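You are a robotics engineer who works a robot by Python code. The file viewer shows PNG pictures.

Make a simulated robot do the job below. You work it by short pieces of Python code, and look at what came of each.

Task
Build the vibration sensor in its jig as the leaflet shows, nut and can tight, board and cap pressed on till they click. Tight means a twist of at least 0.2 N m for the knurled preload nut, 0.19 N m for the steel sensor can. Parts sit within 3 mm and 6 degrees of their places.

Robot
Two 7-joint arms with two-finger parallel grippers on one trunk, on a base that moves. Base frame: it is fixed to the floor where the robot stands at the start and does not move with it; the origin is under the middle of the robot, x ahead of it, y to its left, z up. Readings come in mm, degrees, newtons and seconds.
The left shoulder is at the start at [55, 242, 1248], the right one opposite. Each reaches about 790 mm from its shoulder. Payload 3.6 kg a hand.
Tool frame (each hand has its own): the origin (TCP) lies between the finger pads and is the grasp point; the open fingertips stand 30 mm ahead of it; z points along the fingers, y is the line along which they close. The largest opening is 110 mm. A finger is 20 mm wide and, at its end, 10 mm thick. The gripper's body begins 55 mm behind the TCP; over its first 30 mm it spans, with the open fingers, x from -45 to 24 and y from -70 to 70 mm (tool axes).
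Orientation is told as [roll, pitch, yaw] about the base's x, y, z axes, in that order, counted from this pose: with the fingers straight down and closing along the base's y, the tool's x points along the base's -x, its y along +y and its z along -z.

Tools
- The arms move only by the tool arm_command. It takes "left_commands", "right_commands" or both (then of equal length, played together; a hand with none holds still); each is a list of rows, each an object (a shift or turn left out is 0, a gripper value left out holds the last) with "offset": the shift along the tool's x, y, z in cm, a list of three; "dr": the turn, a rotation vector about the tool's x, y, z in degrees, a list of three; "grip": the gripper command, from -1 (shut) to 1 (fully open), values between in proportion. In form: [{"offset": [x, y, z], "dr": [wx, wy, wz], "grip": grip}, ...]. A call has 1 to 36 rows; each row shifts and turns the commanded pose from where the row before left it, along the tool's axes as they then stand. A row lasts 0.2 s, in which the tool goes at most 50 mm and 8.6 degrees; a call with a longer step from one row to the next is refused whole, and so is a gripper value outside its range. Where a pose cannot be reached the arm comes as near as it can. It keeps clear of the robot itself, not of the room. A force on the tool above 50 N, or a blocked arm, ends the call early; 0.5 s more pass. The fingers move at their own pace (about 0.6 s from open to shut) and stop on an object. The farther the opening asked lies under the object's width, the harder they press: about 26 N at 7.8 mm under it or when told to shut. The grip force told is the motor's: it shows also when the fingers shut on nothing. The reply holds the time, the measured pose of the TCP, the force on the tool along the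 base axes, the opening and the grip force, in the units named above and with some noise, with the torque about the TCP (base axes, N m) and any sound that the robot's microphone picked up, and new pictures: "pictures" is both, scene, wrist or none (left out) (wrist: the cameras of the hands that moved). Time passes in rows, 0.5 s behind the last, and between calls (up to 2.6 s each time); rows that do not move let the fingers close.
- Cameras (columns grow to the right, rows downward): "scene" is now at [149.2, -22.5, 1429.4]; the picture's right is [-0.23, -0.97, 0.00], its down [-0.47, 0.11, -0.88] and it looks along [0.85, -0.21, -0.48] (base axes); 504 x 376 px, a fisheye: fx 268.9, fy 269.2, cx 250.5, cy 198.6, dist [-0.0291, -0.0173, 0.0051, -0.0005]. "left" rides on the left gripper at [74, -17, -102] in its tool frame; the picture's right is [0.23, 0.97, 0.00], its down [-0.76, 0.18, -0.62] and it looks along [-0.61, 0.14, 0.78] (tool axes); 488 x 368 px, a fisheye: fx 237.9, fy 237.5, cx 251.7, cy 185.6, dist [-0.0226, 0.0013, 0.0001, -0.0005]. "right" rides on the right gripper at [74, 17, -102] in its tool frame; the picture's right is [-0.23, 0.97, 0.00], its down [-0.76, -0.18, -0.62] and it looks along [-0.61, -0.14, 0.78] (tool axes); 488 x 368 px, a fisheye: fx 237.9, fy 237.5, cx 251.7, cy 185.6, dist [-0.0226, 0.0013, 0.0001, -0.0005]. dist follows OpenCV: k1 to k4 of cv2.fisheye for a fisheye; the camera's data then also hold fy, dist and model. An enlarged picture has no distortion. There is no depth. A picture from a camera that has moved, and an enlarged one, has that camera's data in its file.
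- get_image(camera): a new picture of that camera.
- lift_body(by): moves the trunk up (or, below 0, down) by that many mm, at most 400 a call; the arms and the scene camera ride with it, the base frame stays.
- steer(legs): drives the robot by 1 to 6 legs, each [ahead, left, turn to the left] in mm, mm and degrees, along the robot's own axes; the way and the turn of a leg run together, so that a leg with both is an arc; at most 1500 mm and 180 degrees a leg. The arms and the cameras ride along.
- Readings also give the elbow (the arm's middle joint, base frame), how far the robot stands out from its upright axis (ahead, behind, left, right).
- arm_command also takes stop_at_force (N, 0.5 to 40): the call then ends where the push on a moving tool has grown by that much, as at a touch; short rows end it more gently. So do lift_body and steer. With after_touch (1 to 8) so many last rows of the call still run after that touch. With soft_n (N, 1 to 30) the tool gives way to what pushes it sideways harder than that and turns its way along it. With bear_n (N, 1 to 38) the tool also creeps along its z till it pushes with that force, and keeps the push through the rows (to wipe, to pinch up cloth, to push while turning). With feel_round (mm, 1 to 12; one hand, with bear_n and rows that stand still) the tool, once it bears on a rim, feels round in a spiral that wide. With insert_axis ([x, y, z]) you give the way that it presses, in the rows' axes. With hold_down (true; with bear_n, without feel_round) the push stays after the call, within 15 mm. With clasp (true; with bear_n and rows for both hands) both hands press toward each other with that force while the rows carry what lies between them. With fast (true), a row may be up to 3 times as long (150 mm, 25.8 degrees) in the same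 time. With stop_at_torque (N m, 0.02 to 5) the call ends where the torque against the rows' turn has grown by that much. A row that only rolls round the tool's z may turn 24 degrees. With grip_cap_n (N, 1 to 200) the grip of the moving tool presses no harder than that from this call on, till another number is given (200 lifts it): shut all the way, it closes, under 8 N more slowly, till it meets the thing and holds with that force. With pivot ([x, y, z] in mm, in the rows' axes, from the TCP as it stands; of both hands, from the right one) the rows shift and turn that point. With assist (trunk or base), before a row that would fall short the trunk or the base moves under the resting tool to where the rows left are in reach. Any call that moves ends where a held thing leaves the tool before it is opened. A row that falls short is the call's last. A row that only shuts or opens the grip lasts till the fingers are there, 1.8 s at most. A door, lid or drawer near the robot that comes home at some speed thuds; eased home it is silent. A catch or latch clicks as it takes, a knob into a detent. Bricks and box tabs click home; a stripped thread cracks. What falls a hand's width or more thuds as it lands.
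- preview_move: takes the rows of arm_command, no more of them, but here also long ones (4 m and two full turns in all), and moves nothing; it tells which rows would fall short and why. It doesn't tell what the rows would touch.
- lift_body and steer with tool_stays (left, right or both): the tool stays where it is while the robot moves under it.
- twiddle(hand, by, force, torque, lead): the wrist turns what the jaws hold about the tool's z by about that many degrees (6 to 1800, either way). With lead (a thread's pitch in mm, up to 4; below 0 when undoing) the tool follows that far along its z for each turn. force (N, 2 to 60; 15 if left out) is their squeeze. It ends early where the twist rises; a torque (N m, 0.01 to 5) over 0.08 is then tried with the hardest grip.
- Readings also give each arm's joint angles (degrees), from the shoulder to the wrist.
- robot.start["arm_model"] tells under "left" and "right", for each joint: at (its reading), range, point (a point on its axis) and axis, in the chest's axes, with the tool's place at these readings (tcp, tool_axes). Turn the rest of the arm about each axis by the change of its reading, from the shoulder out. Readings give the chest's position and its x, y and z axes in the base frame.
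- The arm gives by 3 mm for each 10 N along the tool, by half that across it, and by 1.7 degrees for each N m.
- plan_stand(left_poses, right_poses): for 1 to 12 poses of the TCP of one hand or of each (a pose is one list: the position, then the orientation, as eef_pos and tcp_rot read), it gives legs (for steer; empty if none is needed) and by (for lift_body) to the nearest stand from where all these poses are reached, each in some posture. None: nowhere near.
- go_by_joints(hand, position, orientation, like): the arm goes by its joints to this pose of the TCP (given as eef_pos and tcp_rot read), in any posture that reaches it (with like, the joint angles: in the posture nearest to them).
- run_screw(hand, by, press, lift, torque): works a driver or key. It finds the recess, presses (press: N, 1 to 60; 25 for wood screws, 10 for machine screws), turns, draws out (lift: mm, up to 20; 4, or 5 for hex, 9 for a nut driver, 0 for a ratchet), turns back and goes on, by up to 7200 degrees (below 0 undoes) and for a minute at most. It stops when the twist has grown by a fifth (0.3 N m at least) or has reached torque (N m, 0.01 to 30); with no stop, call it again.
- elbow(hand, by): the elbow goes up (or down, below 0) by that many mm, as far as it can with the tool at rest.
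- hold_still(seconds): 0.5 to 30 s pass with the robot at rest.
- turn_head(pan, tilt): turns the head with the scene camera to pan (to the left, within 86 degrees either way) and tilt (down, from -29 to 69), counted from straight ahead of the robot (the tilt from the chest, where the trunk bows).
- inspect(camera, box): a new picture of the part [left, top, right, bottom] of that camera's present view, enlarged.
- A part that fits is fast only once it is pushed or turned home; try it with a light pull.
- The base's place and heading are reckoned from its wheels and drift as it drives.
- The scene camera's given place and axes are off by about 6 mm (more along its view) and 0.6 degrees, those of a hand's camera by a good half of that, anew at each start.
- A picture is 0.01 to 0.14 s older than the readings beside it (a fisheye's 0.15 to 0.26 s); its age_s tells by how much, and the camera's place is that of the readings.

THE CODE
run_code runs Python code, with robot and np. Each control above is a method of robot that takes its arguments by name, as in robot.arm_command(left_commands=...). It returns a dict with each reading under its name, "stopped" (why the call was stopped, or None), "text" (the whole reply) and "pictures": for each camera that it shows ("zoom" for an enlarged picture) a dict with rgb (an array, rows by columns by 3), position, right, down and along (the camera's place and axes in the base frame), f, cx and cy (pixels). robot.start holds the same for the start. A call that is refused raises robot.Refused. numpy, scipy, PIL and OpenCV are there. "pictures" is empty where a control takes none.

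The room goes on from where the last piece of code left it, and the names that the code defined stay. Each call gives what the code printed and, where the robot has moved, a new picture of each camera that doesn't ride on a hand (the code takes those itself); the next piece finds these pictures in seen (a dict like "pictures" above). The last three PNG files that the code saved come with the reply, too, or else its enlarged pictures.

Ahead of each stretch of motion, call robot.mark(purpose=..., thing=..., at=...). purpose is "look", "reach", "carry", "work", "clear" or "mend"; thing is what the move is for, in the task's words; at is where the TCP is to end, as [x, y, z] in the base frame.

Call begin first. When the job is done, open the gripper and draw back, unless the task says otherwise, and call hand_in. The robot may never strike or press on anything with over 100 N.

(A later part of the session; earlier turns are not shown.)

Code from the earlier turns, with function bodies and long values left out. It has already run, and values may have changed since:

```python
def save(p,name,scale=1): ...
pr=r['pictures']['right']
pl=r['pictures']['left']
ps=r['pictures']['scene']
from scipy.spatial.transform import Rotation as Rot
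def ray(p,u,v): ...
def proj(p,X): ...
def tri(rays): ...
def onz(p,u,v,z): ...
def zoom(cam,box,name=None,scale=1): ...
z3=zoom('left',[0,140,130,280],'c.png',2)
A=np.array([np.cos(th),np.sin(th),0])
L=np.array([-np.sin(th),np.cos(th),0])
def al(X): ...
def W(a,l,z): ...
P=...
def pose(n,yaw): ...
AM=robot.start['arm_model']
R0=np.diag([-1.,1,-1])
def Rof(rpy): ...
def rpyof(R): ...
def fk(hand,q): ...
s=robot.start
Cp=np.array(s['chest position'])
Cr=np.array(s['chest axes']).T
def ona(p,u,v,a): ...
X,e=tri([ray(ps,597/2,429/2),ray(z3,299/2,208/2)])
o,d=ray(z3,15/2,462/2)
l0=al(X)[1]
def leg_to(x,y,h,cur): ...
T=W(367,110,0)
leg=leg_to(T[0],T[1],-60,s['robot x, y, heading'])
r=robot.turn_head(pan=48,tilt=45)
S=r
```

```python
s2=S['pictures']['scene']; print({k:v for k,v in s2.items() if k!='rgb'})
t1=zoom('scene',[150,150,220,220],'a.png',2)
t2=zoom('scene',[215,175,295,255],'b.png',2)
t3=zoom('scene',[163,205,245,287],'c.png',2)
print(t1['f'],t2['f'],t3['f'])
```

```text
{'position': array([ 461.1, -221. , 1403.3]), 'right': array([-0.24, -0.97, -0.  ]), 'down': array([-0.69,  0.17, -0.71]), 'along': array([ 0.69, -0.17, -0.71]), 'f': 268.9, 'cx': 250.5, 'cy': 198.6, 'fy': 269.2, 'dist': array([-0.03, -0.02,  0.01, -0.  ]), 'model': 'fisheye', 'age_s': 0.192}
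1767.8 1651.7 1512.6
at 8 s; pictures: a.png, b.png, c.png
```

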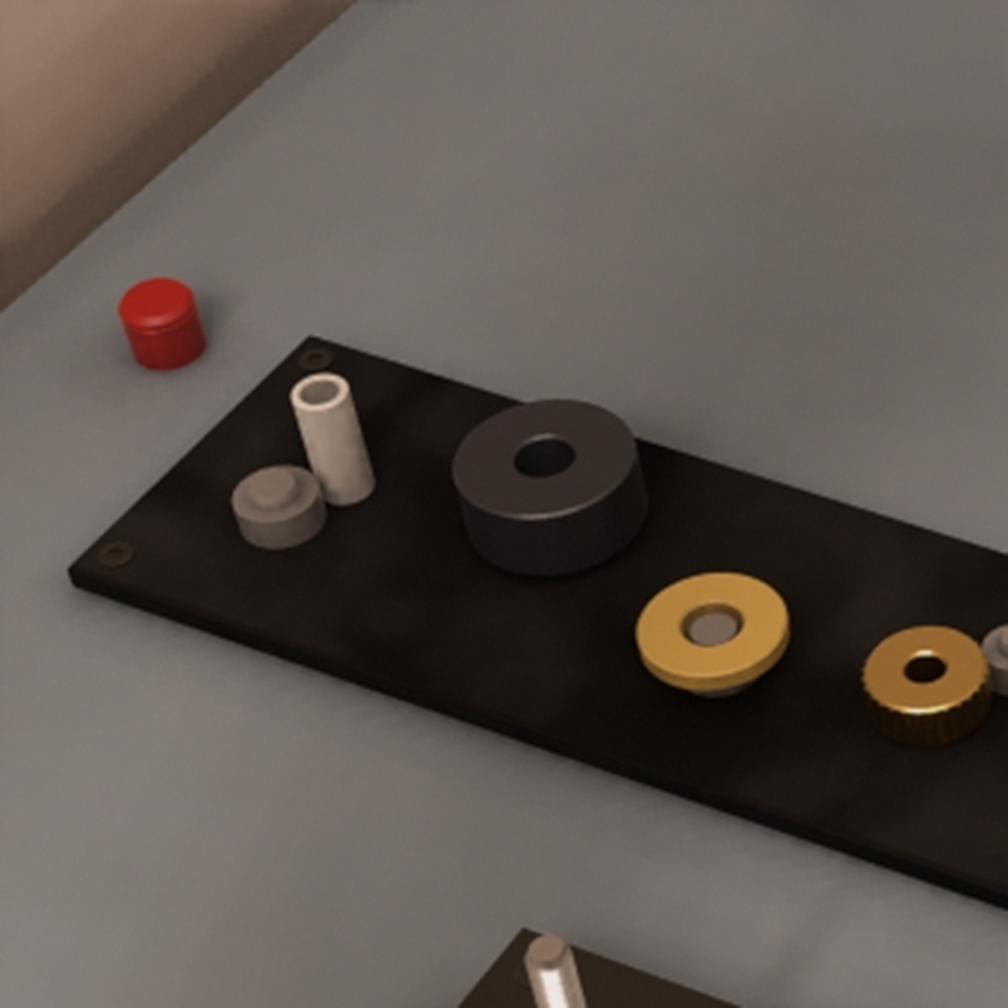

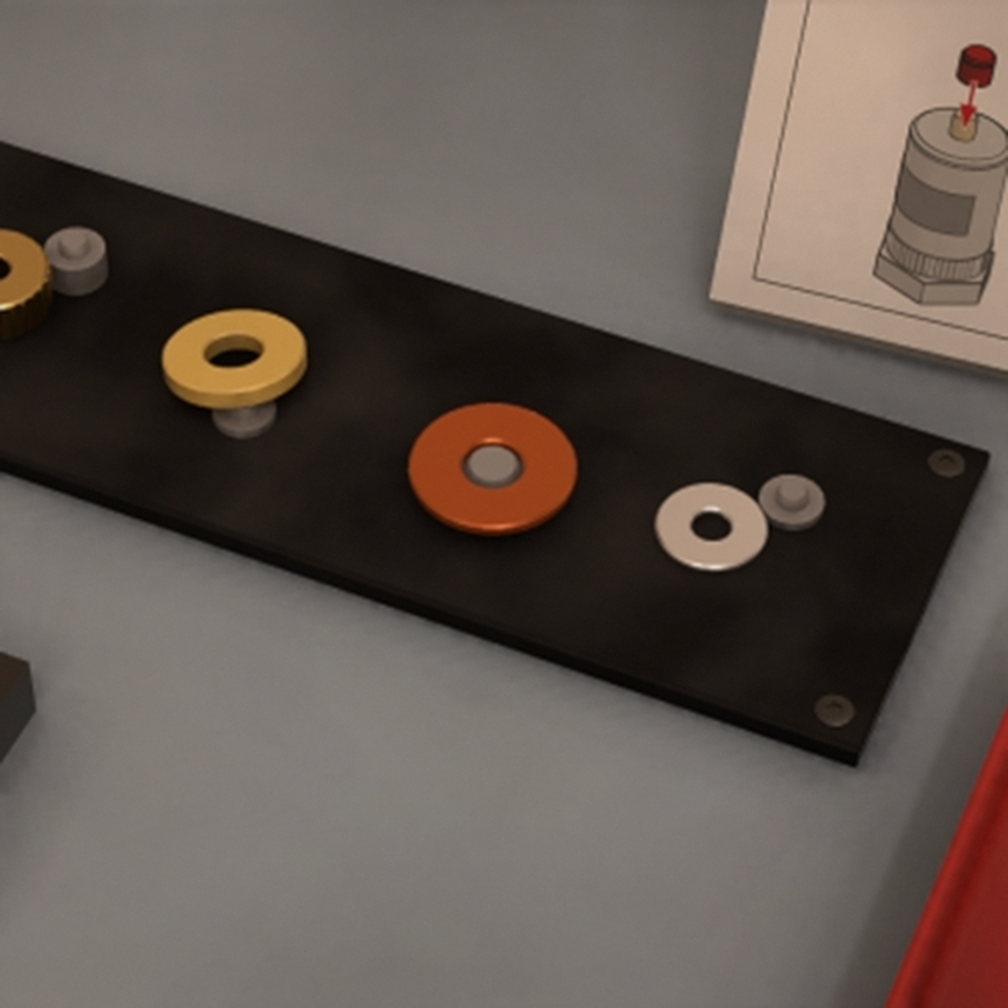

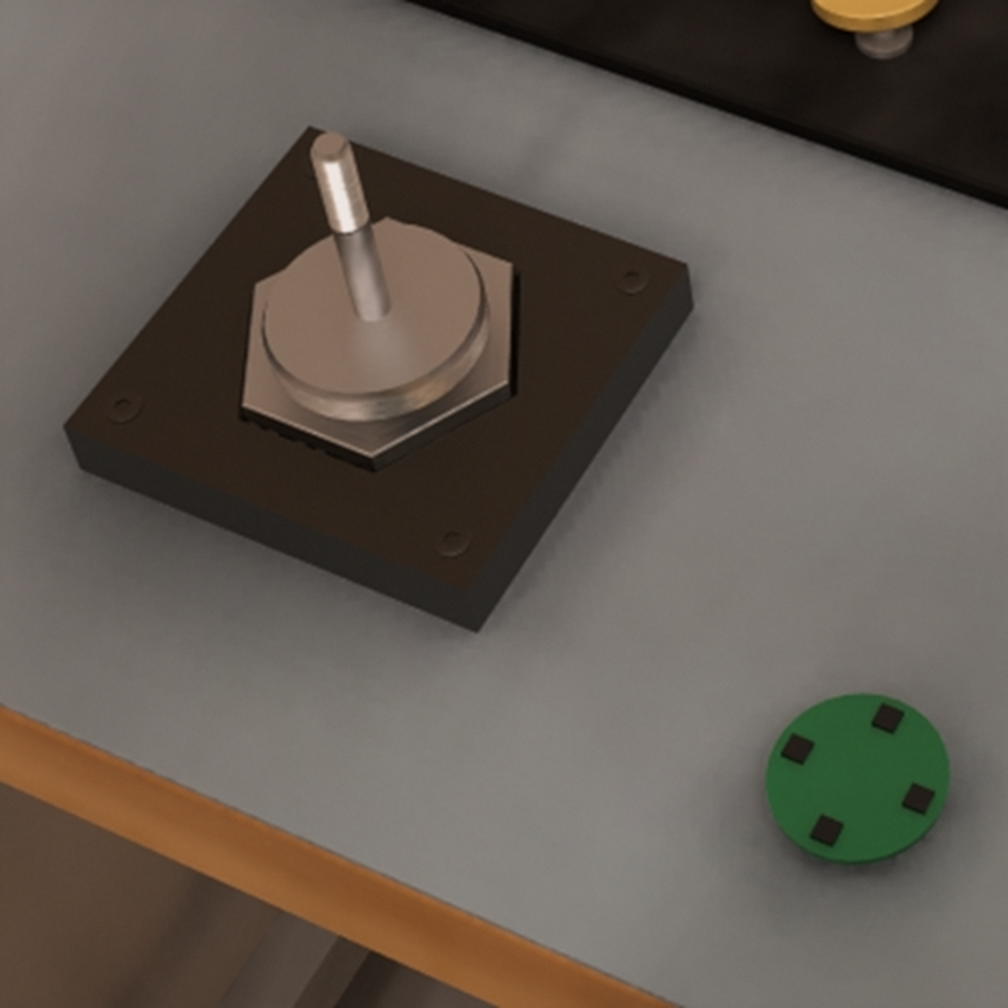

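```python
t4=zoom('scene',[235,110,325,205],'a.png',2)
t5=zoom('scene',[315,140,425,235],'b.png',2)
r=robot.get_image(camera='left'); pl2=r['pictures']['left']; save(pl2,'c.png',2)
```

```text
at 8 s; pictures: a.png, b.png, c.png
```

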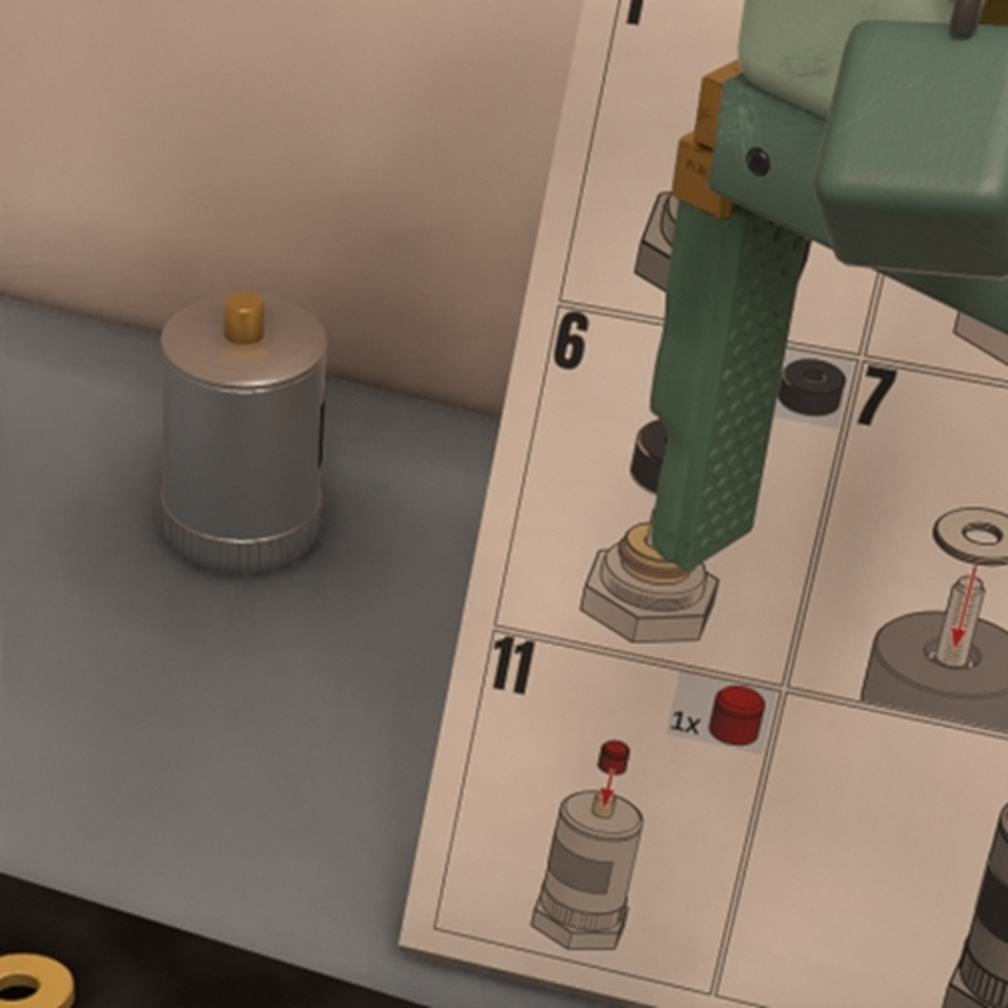

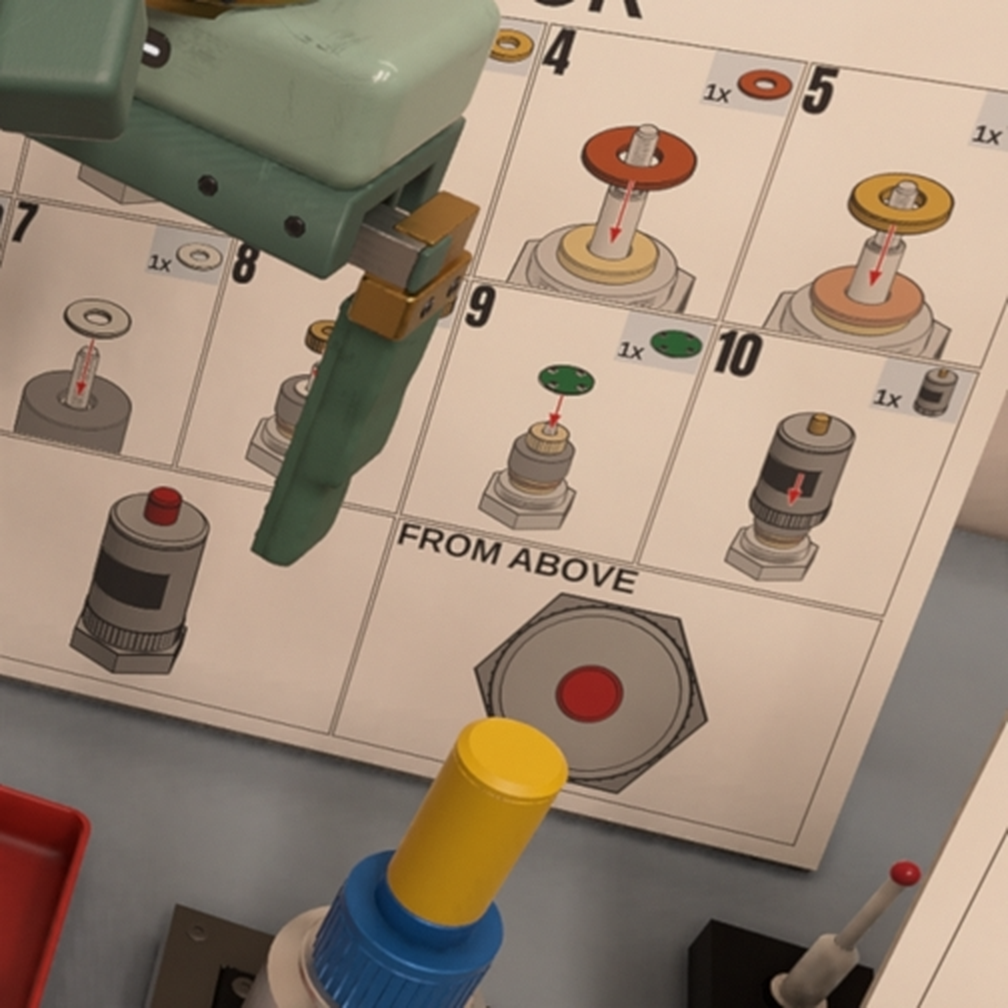

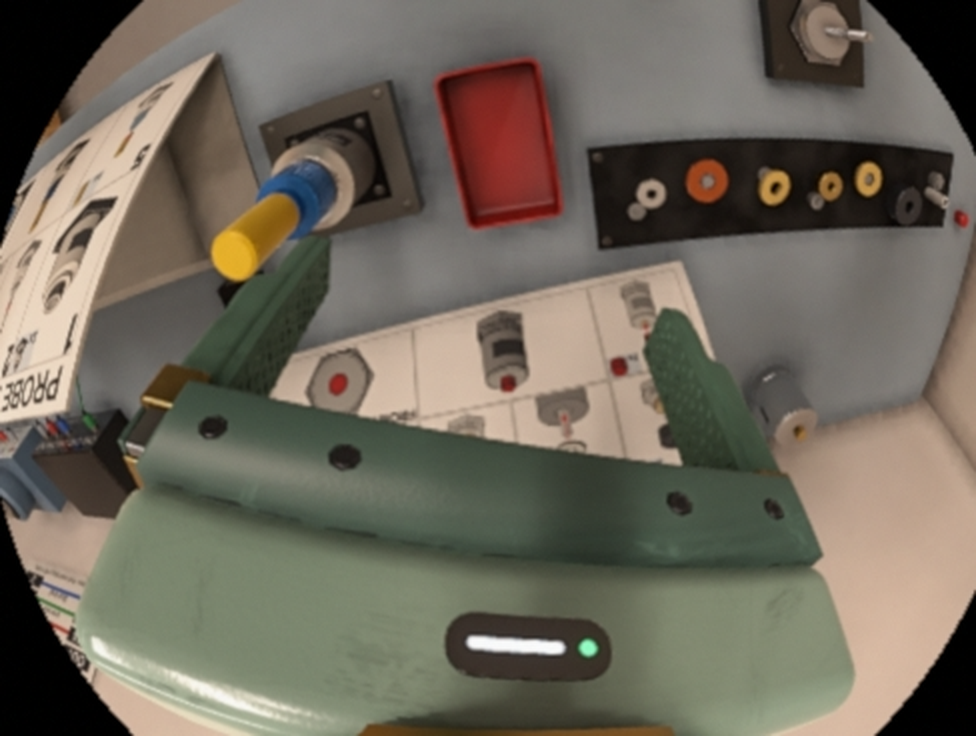

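```python
u1=zoom('left',[290,55,365,130],'a.png',2)
u2=zoom('left',[372,62,432,122],'b.png',2)
u3=zoom('left',[420,62,487,129],'c.png',2)
for u in (u1,u2,u3): print(u['f'],u['cx'],u['cy'],u['rgb'].shape)
```

```text
1099.1 -173.6 753.0 (488, 488, 3)
890.7 -512.1 722.6 (488, 488, 3)
264.7 -79.9 567.5 (488, 488, 3)
at 8 s; pictures: a.png, b.png, c.png
```

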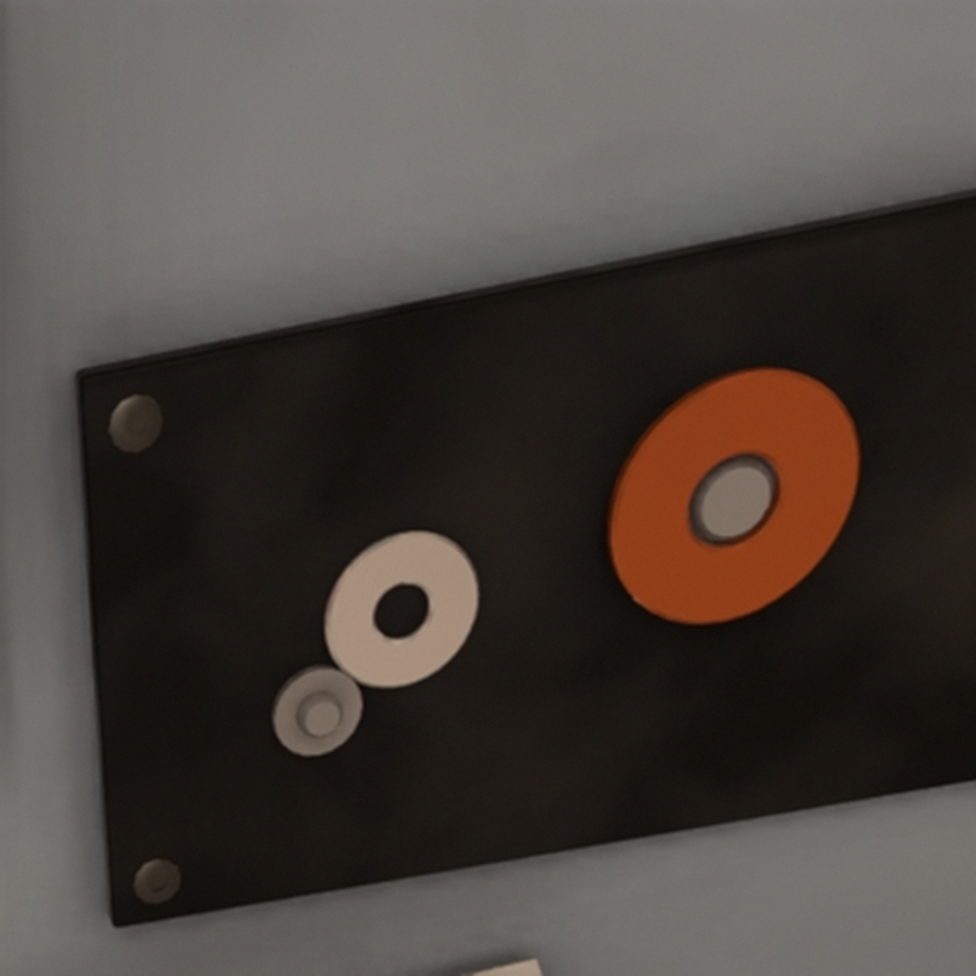

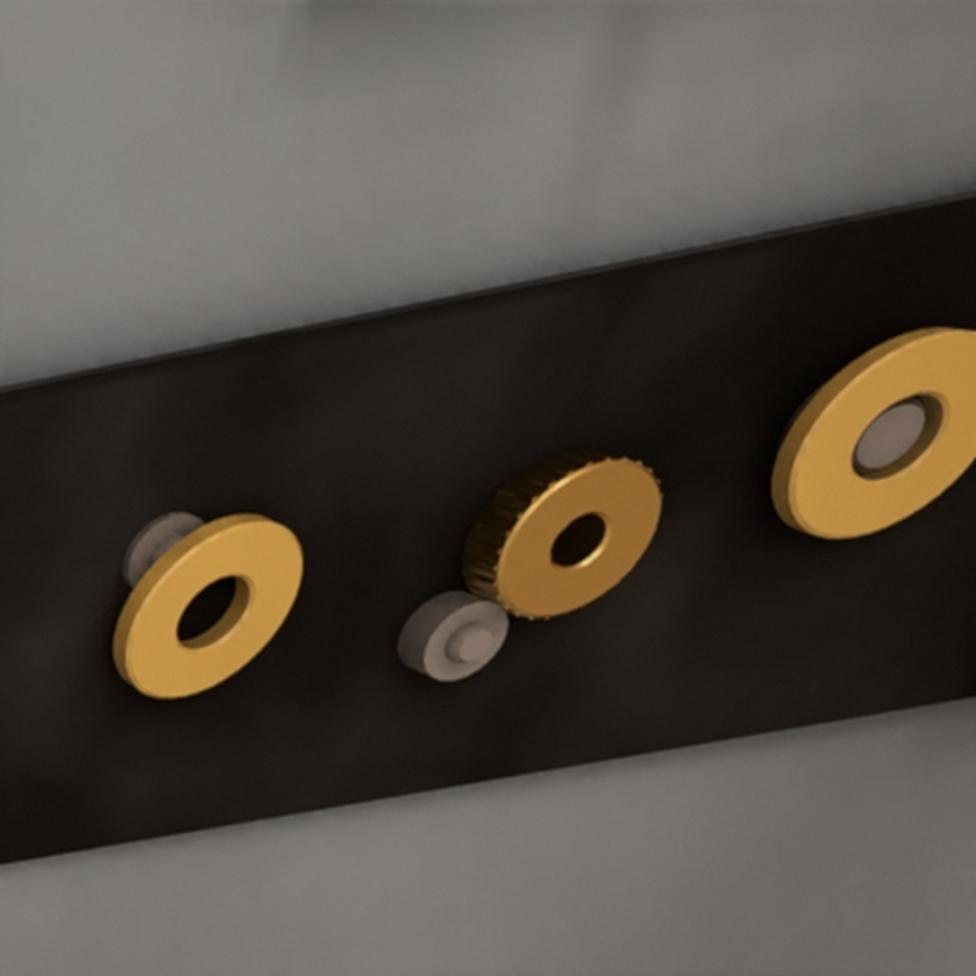

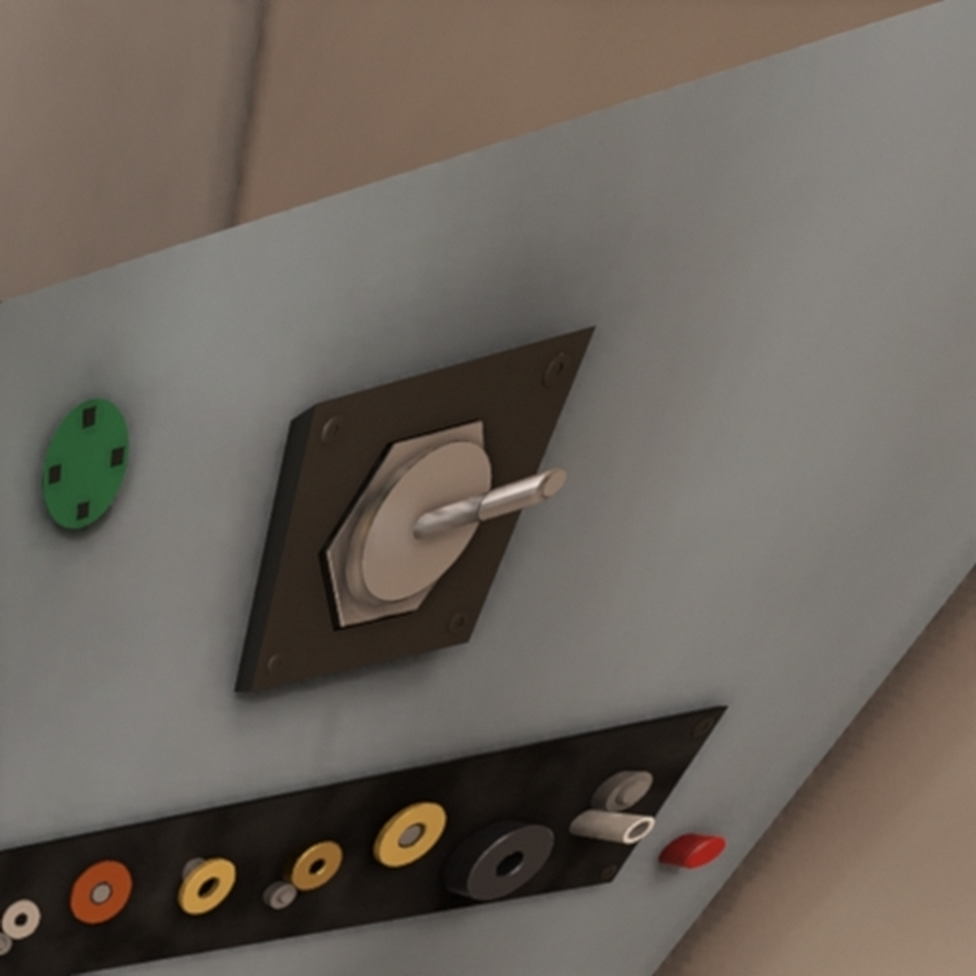

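```python
def R2(p,U,V): return ray(p,(U+.5)/2-.5,(V+.5)/2-.5)
obs={
'washer':[(t2,711,524),(u1,402,610)],
'pegW':[(t2,793,491),(u1,322,717)],
'orange':[(t2,493,464),(u1,736,499)],
'screwFR':[(t2,834,710),(u1,136,423)],
'screwBR':[(t2,946,462),(u1,157,881)],
'y2':[(t2,234,352),(u2,215,611)],
'pegN':[(t2,74,238),(u2,473,644)],
'nut':[(t1,925,667),(u2,583,539)],
'y1':[(t1,713,624),(u2,899,434)],
'mass':[(t1,544,456),(u3,512,864)],
'sleeve':[(t1,320,391),(u3,639,829)],
'pegS':[(t1,274,484),(u3,633,793)],
'cap':[(t1,157,302),(u3,707,851)],
'stud':[(t3,330,147),(u3,552,484)],
'board':[(t3,857,775),(u3,86,464)],
'jFR':[(t3,452,542),(u3,333,430)],
'jBR':[(t3,631,279),(u3,275,663)],
'jFL':[(t3,123,408),(u3,556,369)],
'boss':[(t3,373,308),(u3,426,521)],
'screwFL':[(t1,114,553),(u3,704,726)],
'screwBL':[(t1,316,357),(u3,608,873)],
}
E={}
for n,o in obs.items():
    X,e=tri([R2(*k) for k in o]); E[n]=X; print(n,X,al(X),round(e[0],1))
X,e=tri([R2(t4,244,301),R2(pl2,801,434)]); print('can top',X,al(X),e); E['can']=X
for i in range(3):
    p=robot.get_image(camera='left')['pictures']['left']; print(p['position'],np.round(p['along'],5).tolist(),np.round(p['right'],5).tolist())
for u in (u1,u2,u3,t1,t2,t3): print(u['position'],u['along'].tolist())
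```

```text
washer [ 894.06 -388.78  873.23] [940.39 257.23 873.23] 2.9
pegW [ 896.23 -407.34  876.64] [953.71 244.12 876.64] 2.7
orange [ 915.91 -346.37  879.47] [930.84 303.98 879.47] 3.0
screwFR [ 842.4  -398.68  871.58] [906.33 217.14 871.58] 2.6
screwBR [ 897.89 -442.69  875.03] [977.15 217.62 875.03] 2.7
y2 [ 966.92 -299.78  873.66] [941.4  372.25 873.66] 3.0
pegN [1008.24 -270.93  875.96] [955.53 420.62 875.96] 3.7
nut [1003.7  -250.97  875.98] [939.48 433.34 875.98] 3.1
y1 [1026.67 -208.55  876.82] [930.8  480.78 876.82] 3.1
mass [1083.92 -177.45  882.9 ] [955.93 540.89 882.9 ] 2.8
sleeve [1107.38 -131.19  891.35] [945.23 591.65 891.35] 3.2
pegS [1100.39 -116.98  872.8 ] [930.88 598.34 872.8 ] 3.2
cap [1175.61  -90.72  871.75] [973.05 665.94 871.75] 3.1
stud [ 884.91 -173.76  938.86] [798.52 419.07 938.86] 2.9
board [ 760.89 -254.89  870.5 ] [752.71 278.12 870.5 ] 2.7
jFR [ 829.97 -183.82  874.87] [762.01 376.8  874.87] 2.7
jBR [ 887.78 -229.45  875.62] [835.65 377.47 875.62] 3.4
jFL [ 880.75 -118.95  874.15] [760.94 459.18 874.15] 2.9
boss [ 882.99 -174.3   888.71] [797.36 417.44 888.71] 2.9
screwFL [1097.17  -79.66  863.04] [904.99 625.41 863.04] 3.1
screwBL [1157.8  -125.37  862.15] [980.88 627.78 862.15] 3.1
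can top [1184.87 -420.67  939.17] [1187.01  414.6   939.17] [5.344459019816526, 5.344459019816216]
[ 735.3 -390.  1228.3] [0.4118, -0.4674, -0.7822] [0.7509, 0.6604, 0.0006]
[ 735.3 -390.  1228.3] [0.4118, -0.4674, -0.7822] [0.7509, 0.6604, 0.0006]
[ 735.3 -390.  1228.3] [0.4118, -0.4674, -0.7822] [0.7509, 0.6604, 0.0006]
[ 735.3 -390.  1228.3] [0.4118, -0.4674, -0.7822]
[ 735.3 -390.  1228.3] [0.4118, -0.4674, -0.7822]
[ 735.3 -390.  1228.3] [0.4118, -0.4674, -0.7822]
[ 461.1 -221.  1403.3] [0.6871, -0.1705, -0.7063]
[ 461.1 -221.  1403.3] [0.6871, -0.1705, -0.7063]
[ 461.1 -221.  1403.3] [0.6871, -0.1705, -0.7063]
at 8 s; pictures: none, as the robot has not moved
```

```python
f1=zoom('left',[125,105,185,165],'a.png',2)
f2=zoom('left',[305,140,365,200],'b.png',2)
f3=zoom('scene',[285,95,385,195],'c.png',2)
def pose_of(r,h='left'): return np.array(r[h+'_eef_pos'],float),Rof(r[h+'_tcp_rot'])
t,R=pose_of(S)
print('cam in tool',R.T@(pl2['position']-t),[(R.T@pl2[k]).round(4).tolist() for k in ('right','down','along')])
t0,R00=pose_of(s)
print('cam in tool',R00.T@(pl['position']-t0),[(R00.T@pl[k]).round(4).tolist() for k in ('right','down','along')])
for p,sg in ((f1,-1),(f2,1),(f3,-1),(f3,1)):
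    print([ (proj(p,t+R@np.array([x,sg*y,30]))*2+.5).round(0).tolist() for x,y in ((10,55),(-10,55),(10,65),(-10,65))])
```

```text
cam in tool [  72.81  -16.54 -101.47] [[0.2272, 0.9738, -0.0002], [-0.7607, 0.1774, -0.6243], [-0.6079, 0.1421, 0.7811]]
cam in tool [  73.9  -19.7 -100.8] [[0.228, 0.9737, 0.0015], [-0.7621, 0.1795, -0.6221], [-0.606, 0.1407, 0.7829]]
[[706.0, 313.0], [708.0, 686.0], [482.0, 265.0], [503.0, 646.0]]
[[452.0, 259.0], [271.0, 598.0], [649.0, 301.0], [456.0, 634.0]]
[[556.0, 969.0], [610.0, 925.0], [600.0, 995.0], [653.0, 949.0]]
[[138.0, 724.0], [193.0, 688.0], [104.0, 704.0], [160.0, 670.0]]
at 8 s; pictures: a.png, b.png, c.png
```

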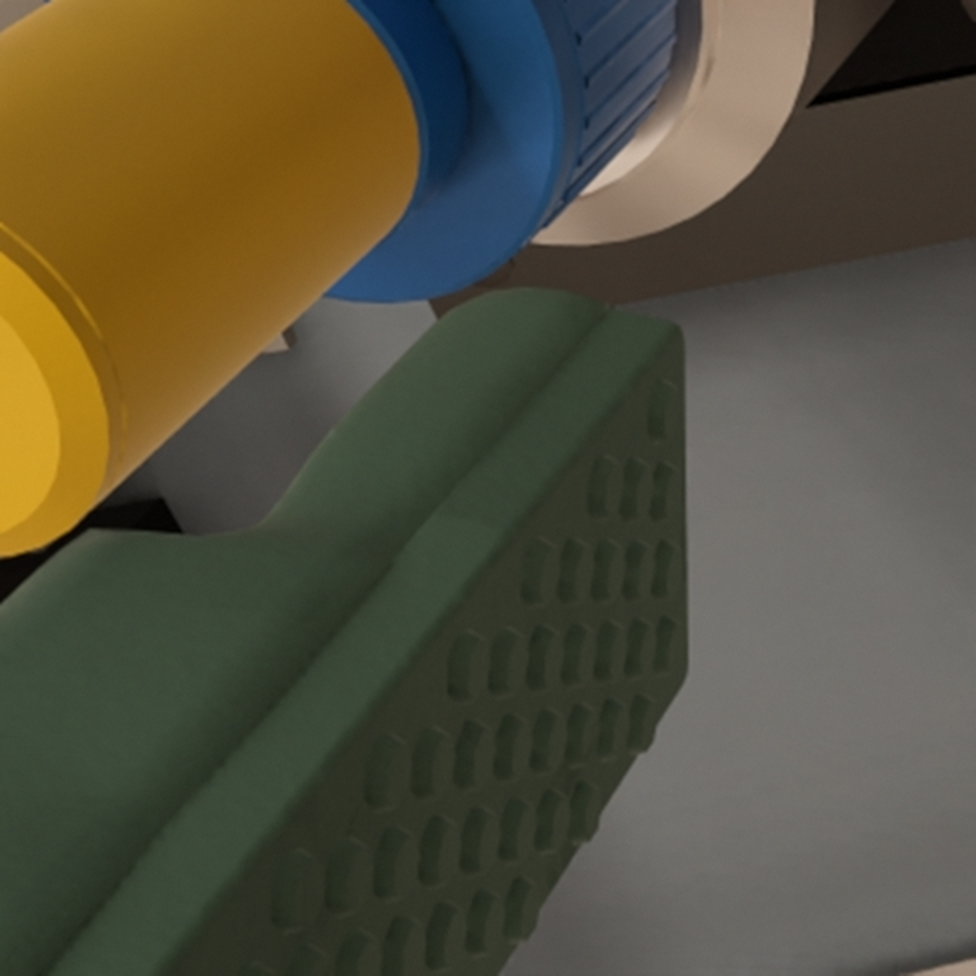

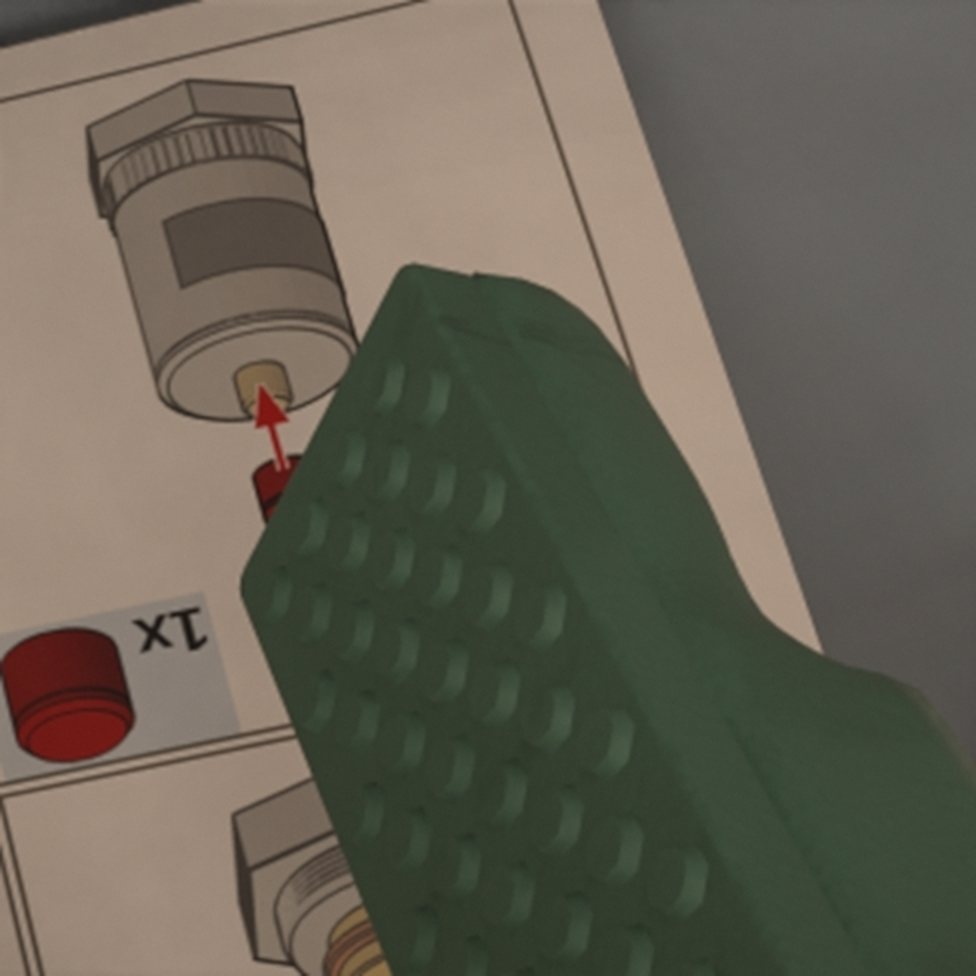

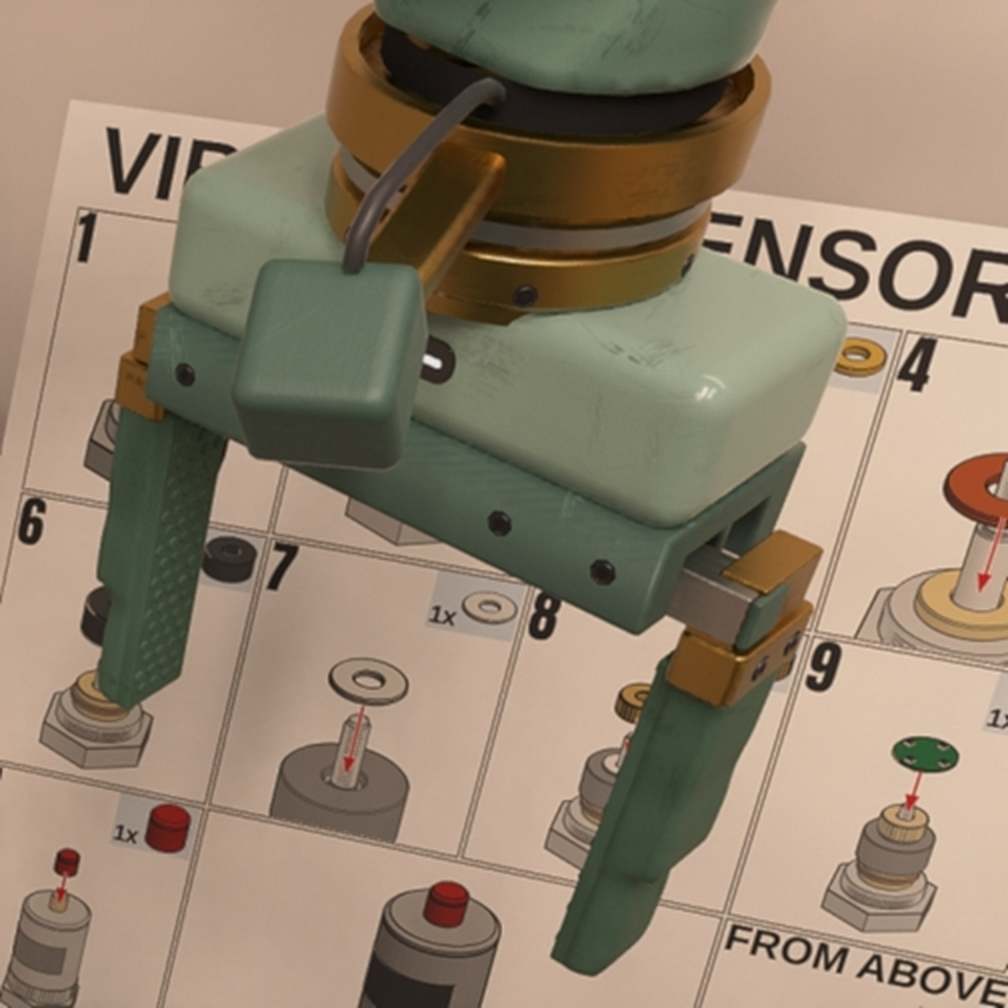

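```python
from scipy.spatial.transform import Slerp
LOG=[]
def G(w): return float(np.clip(w/55-1,-1,1))
def brief(r,h='left'):
    t=np.array(r[h+'_eef_pos'])
    print(f"t={r['time_s']} stopped={r['stopped']} pos={t} al={al(t)} rot={r[h+'_tcp_rot']} F={r[h+'_force']} M={r[h+'_moment']} w={r[h+'_grip_width']} gf={r[h+'_finger_force']}\n   q={r[h+'_joint angles']} elbow al={al(r[h+'_elbow'])} chest={r['chest position']}")
    known=('time_s','left_','right_','trunk','robot x','stands','chest','head pan')
    for ln in r['text'].split('\n'):
        if not ln.startswith(known) or 'mean' in ln: print('   >>',ln)
def mkrows(t,R,wps,grip=None,step=35,rstep=7.5,ease=True):
    # wps: list of (pos,R); one flowing path through them
    ps=[t]+[np.array(w[0],float) for w in wps]; Rs=[R]+[w[1] for w in wps]
    c=[0]
    for i in range(len(wps)):
        c.append(c[-1]+max(np.linalg.norm(ps[i+1]-ps[i])/step,np.degrees(Rot.from_matrix(Rs[i].T@Rs[i+1]).magnitude())/rstep,1e-6))
    n=int(np.ceil(c[-1]+(1 if ease and c[-1]>1 else 0)))
    w=np.ones(n)
    if ease and n>2: w[0]=w[-1]=.5
    u=np.minimum(np.cumsum(w)/w.sum()*c[-1],c[-1])
    sl=Slerp(c,Rot.from_matrix(np.array(Rs))); rows=[]; pp,Rp=t,R
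    for k in u:
        p=np.array([np.interp(k,c,[q[j] for q in ps]) for j in range(3)]); Rk=sl([k]).as_matrix()[0]
        row={'offset':(Rp.T@(p-pp)/10).tolist(),'dr':Rot.from_matrix(Rp.T@Rk).as_rotvec(degrees=True).tolist()}
        if grip is not None: row['grip']=grip
        rows.append(row); pp,Rp=p,Rk
    return rows
def cmd(rows,quiet=False,**kw):
    global S
    S=robot.arm_command(left_commands=rows,**kw); LOG.append(S)
    if not quiet: brief(S)
    return S
def go(wps,grip=None,step=35,rstep=7.5,still=0,preview=False,**kw):
    t,R=pose_of(S); rows=mkrows(t,R,wps,grip,step,rstep)+[{} for _ in range(still)]
    if preview:
        print(robot.preview_move(left_commands=rows)['text']); return
    r=cmd(rows,**kw); t,R=pose_of(r)
    print('   err',al(t-wps[-1][0]),Rot.from_matrix(R@wps[-1][1].T).as_rotvec(degrees=True)); return r
def Y(y): return Rof([0,0,y])
def snap(cam='left'):
    p=robot.get_image(camera=cam)['pictures'][cam]; p['cam']=cam; p['tcp']=pose_of(S); p['S']=S; return p
def look(cam,X,half=30,name=None,scale=2):
    p=snap(cam); u,v=proj(p,X); H,Wd=p['rgb'].shape[:2]
    u=np.clip(u,half,Wd-half); v=np.clip(v,half,H-half)
    z=zoom(cam,[u-half,v-half,u+half,v+half],name,scale); z['cam']=cam; z['tcp']=pose_of(S); z['S']=S; return z
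for u in (u1,u2,u3,f1,f2,pl2): u['cam']='left'; u['tcp']=pose_of(S); u['S']=S
for u in (t1,t2,t3,t4,f3,s2): u['cam']='scene'; u['tcp']=pose_of(S); u['S']=S
go([(W(895,330,1020),Y(-52)),(W(915,470,985),Y(-45)),(W(945,592,950),Y(-39))],preview=True)
robot.mark(purpose='reach',thing='sleeve',at=W(945,592,910).tolist())
r=go([(W(895,330,1020),Y(-52))],grip=G(70))
p=snap(); save(p,'a.png',2); t,R=p['tcp']; print('cam in tool',R.T@(p['position']-t),[(R.T@p[k]).round(4).tolist() for k in ('right','down','along')])
```

```text
every row is in reach
t=9.8 stopped=None pos=[ 906.  -301.5 1020.4] al=[ 895.    332.73 1020.4 ] rot=[0.1, 0.3, -52.1] F=[0.1, -0.5, -0.5] M=[0.0, -0.02, 0.01] w=70.0 gf=0.0
   q=[78.5, 80.0, -78.0, 112.0, 118.6, -105.1, 74.7] elbow al=[ 707.61  549.68 1231.5 ] chest=[368.9, -183.1, 1250.8]
   >> left joints allow a turn about the tool's z of: [250.0, -100.0]
   err [0.   2.73 0.4 ] [ 0.3   0.11 -0.1 ]
cam in tool [  72.91  -18.25 -101.15] [[0.2278, 0.9737, -0.0022], [-0.7597, 0.1761, -0.626], [-0.6092, 0.1443, 0.7798]]
at 10 s; pictures: scene, a.png
```

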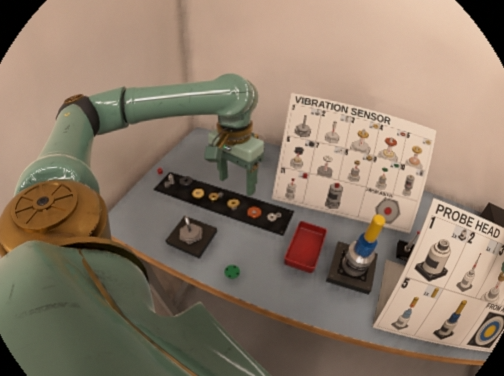

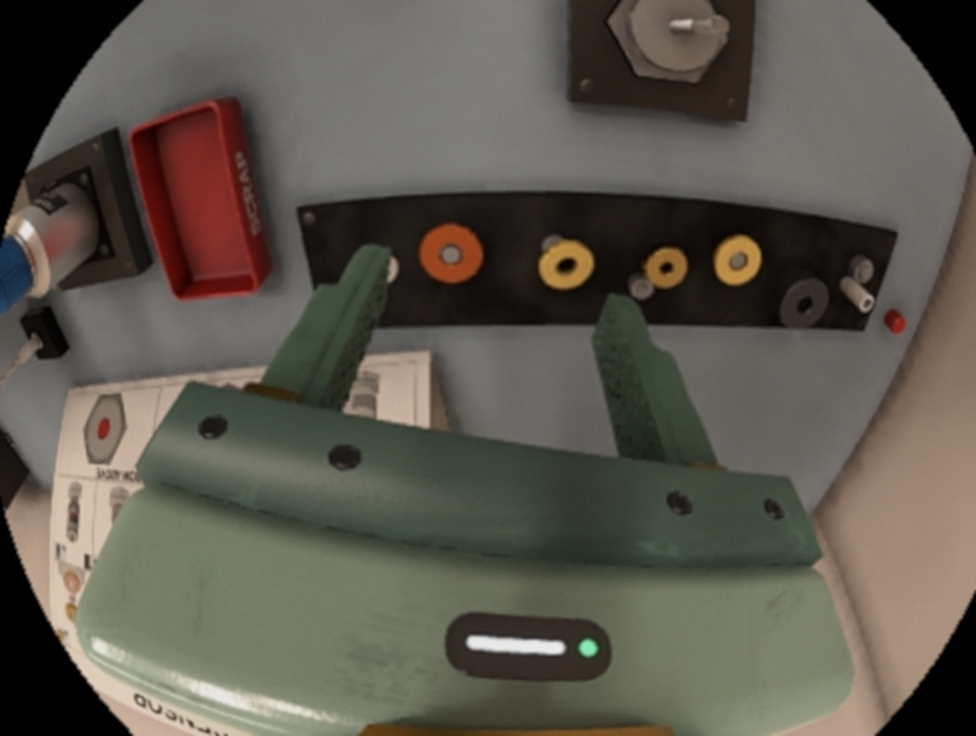

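```python
r=robot.get_image(camera='left'); print(r.keys()); p2=r['pictures']['left']; print(p['position'],p2['position'],p['along'].tolist(),p2['along'].tolist())
def fkw(r,h='left'):
    t,R,pts=fk(h,r[h+'_joint angles']); Cp=np.array(r['chest position']); Cr=np.array(r['chest axes']).T
    return Cp+Cr@t,Cr@R,(Cr@pts.T).T+Cp
for rr in (s,u1['S'],S): print(fkw(rr)[0]-pose_of(rr)[0], rpyof(fkw(rr)[1]), rr['left_tcp_rot'])
zoom('scene',[270,85,440,240],'a.png',2.4)
V={}
V['B_stud']=look('left',E['boss'],40,'b.png')
V['B_y2']=look('left',E['y2'],30,'c.png')
for n in ('orange','nut','y1','mass','sleeve','screwFR','cap'): V['B_'+n]=look('left',E[n],30)
t,R=pose_of(S)
V['B_f1']=look('left',t+R@[0,-35,30],30); V['B_f2']=look('left',t+R@[0,35,30],30); V['B_sf']=look('scene',t+R@[0,0,20],42)
```

```text
dict_keys(['stopped', 'text', 'taken', 'pictures'])
[ 847.  -255.7 1121.9] [ 847.  -255.7 1121.9] [0.4867, -0.388, -0.7827] [0.4867, -0.388, -0.7827]
[-1.76 -0.9   0.06] [0.02 0.07 0.07] [0.0, 0.0, 0.0]
[ 0.79 -0.83  2.05] [  0.03  -0.04 -61.78] [0.0, 0.1, -61.8]
[ 0.31 -0.87  1.3 ] [  0.17   0.13 -52.12] [0.1, 0.3, -52.1]
at 10 s; pictures: a.png, b.png, c.png
```

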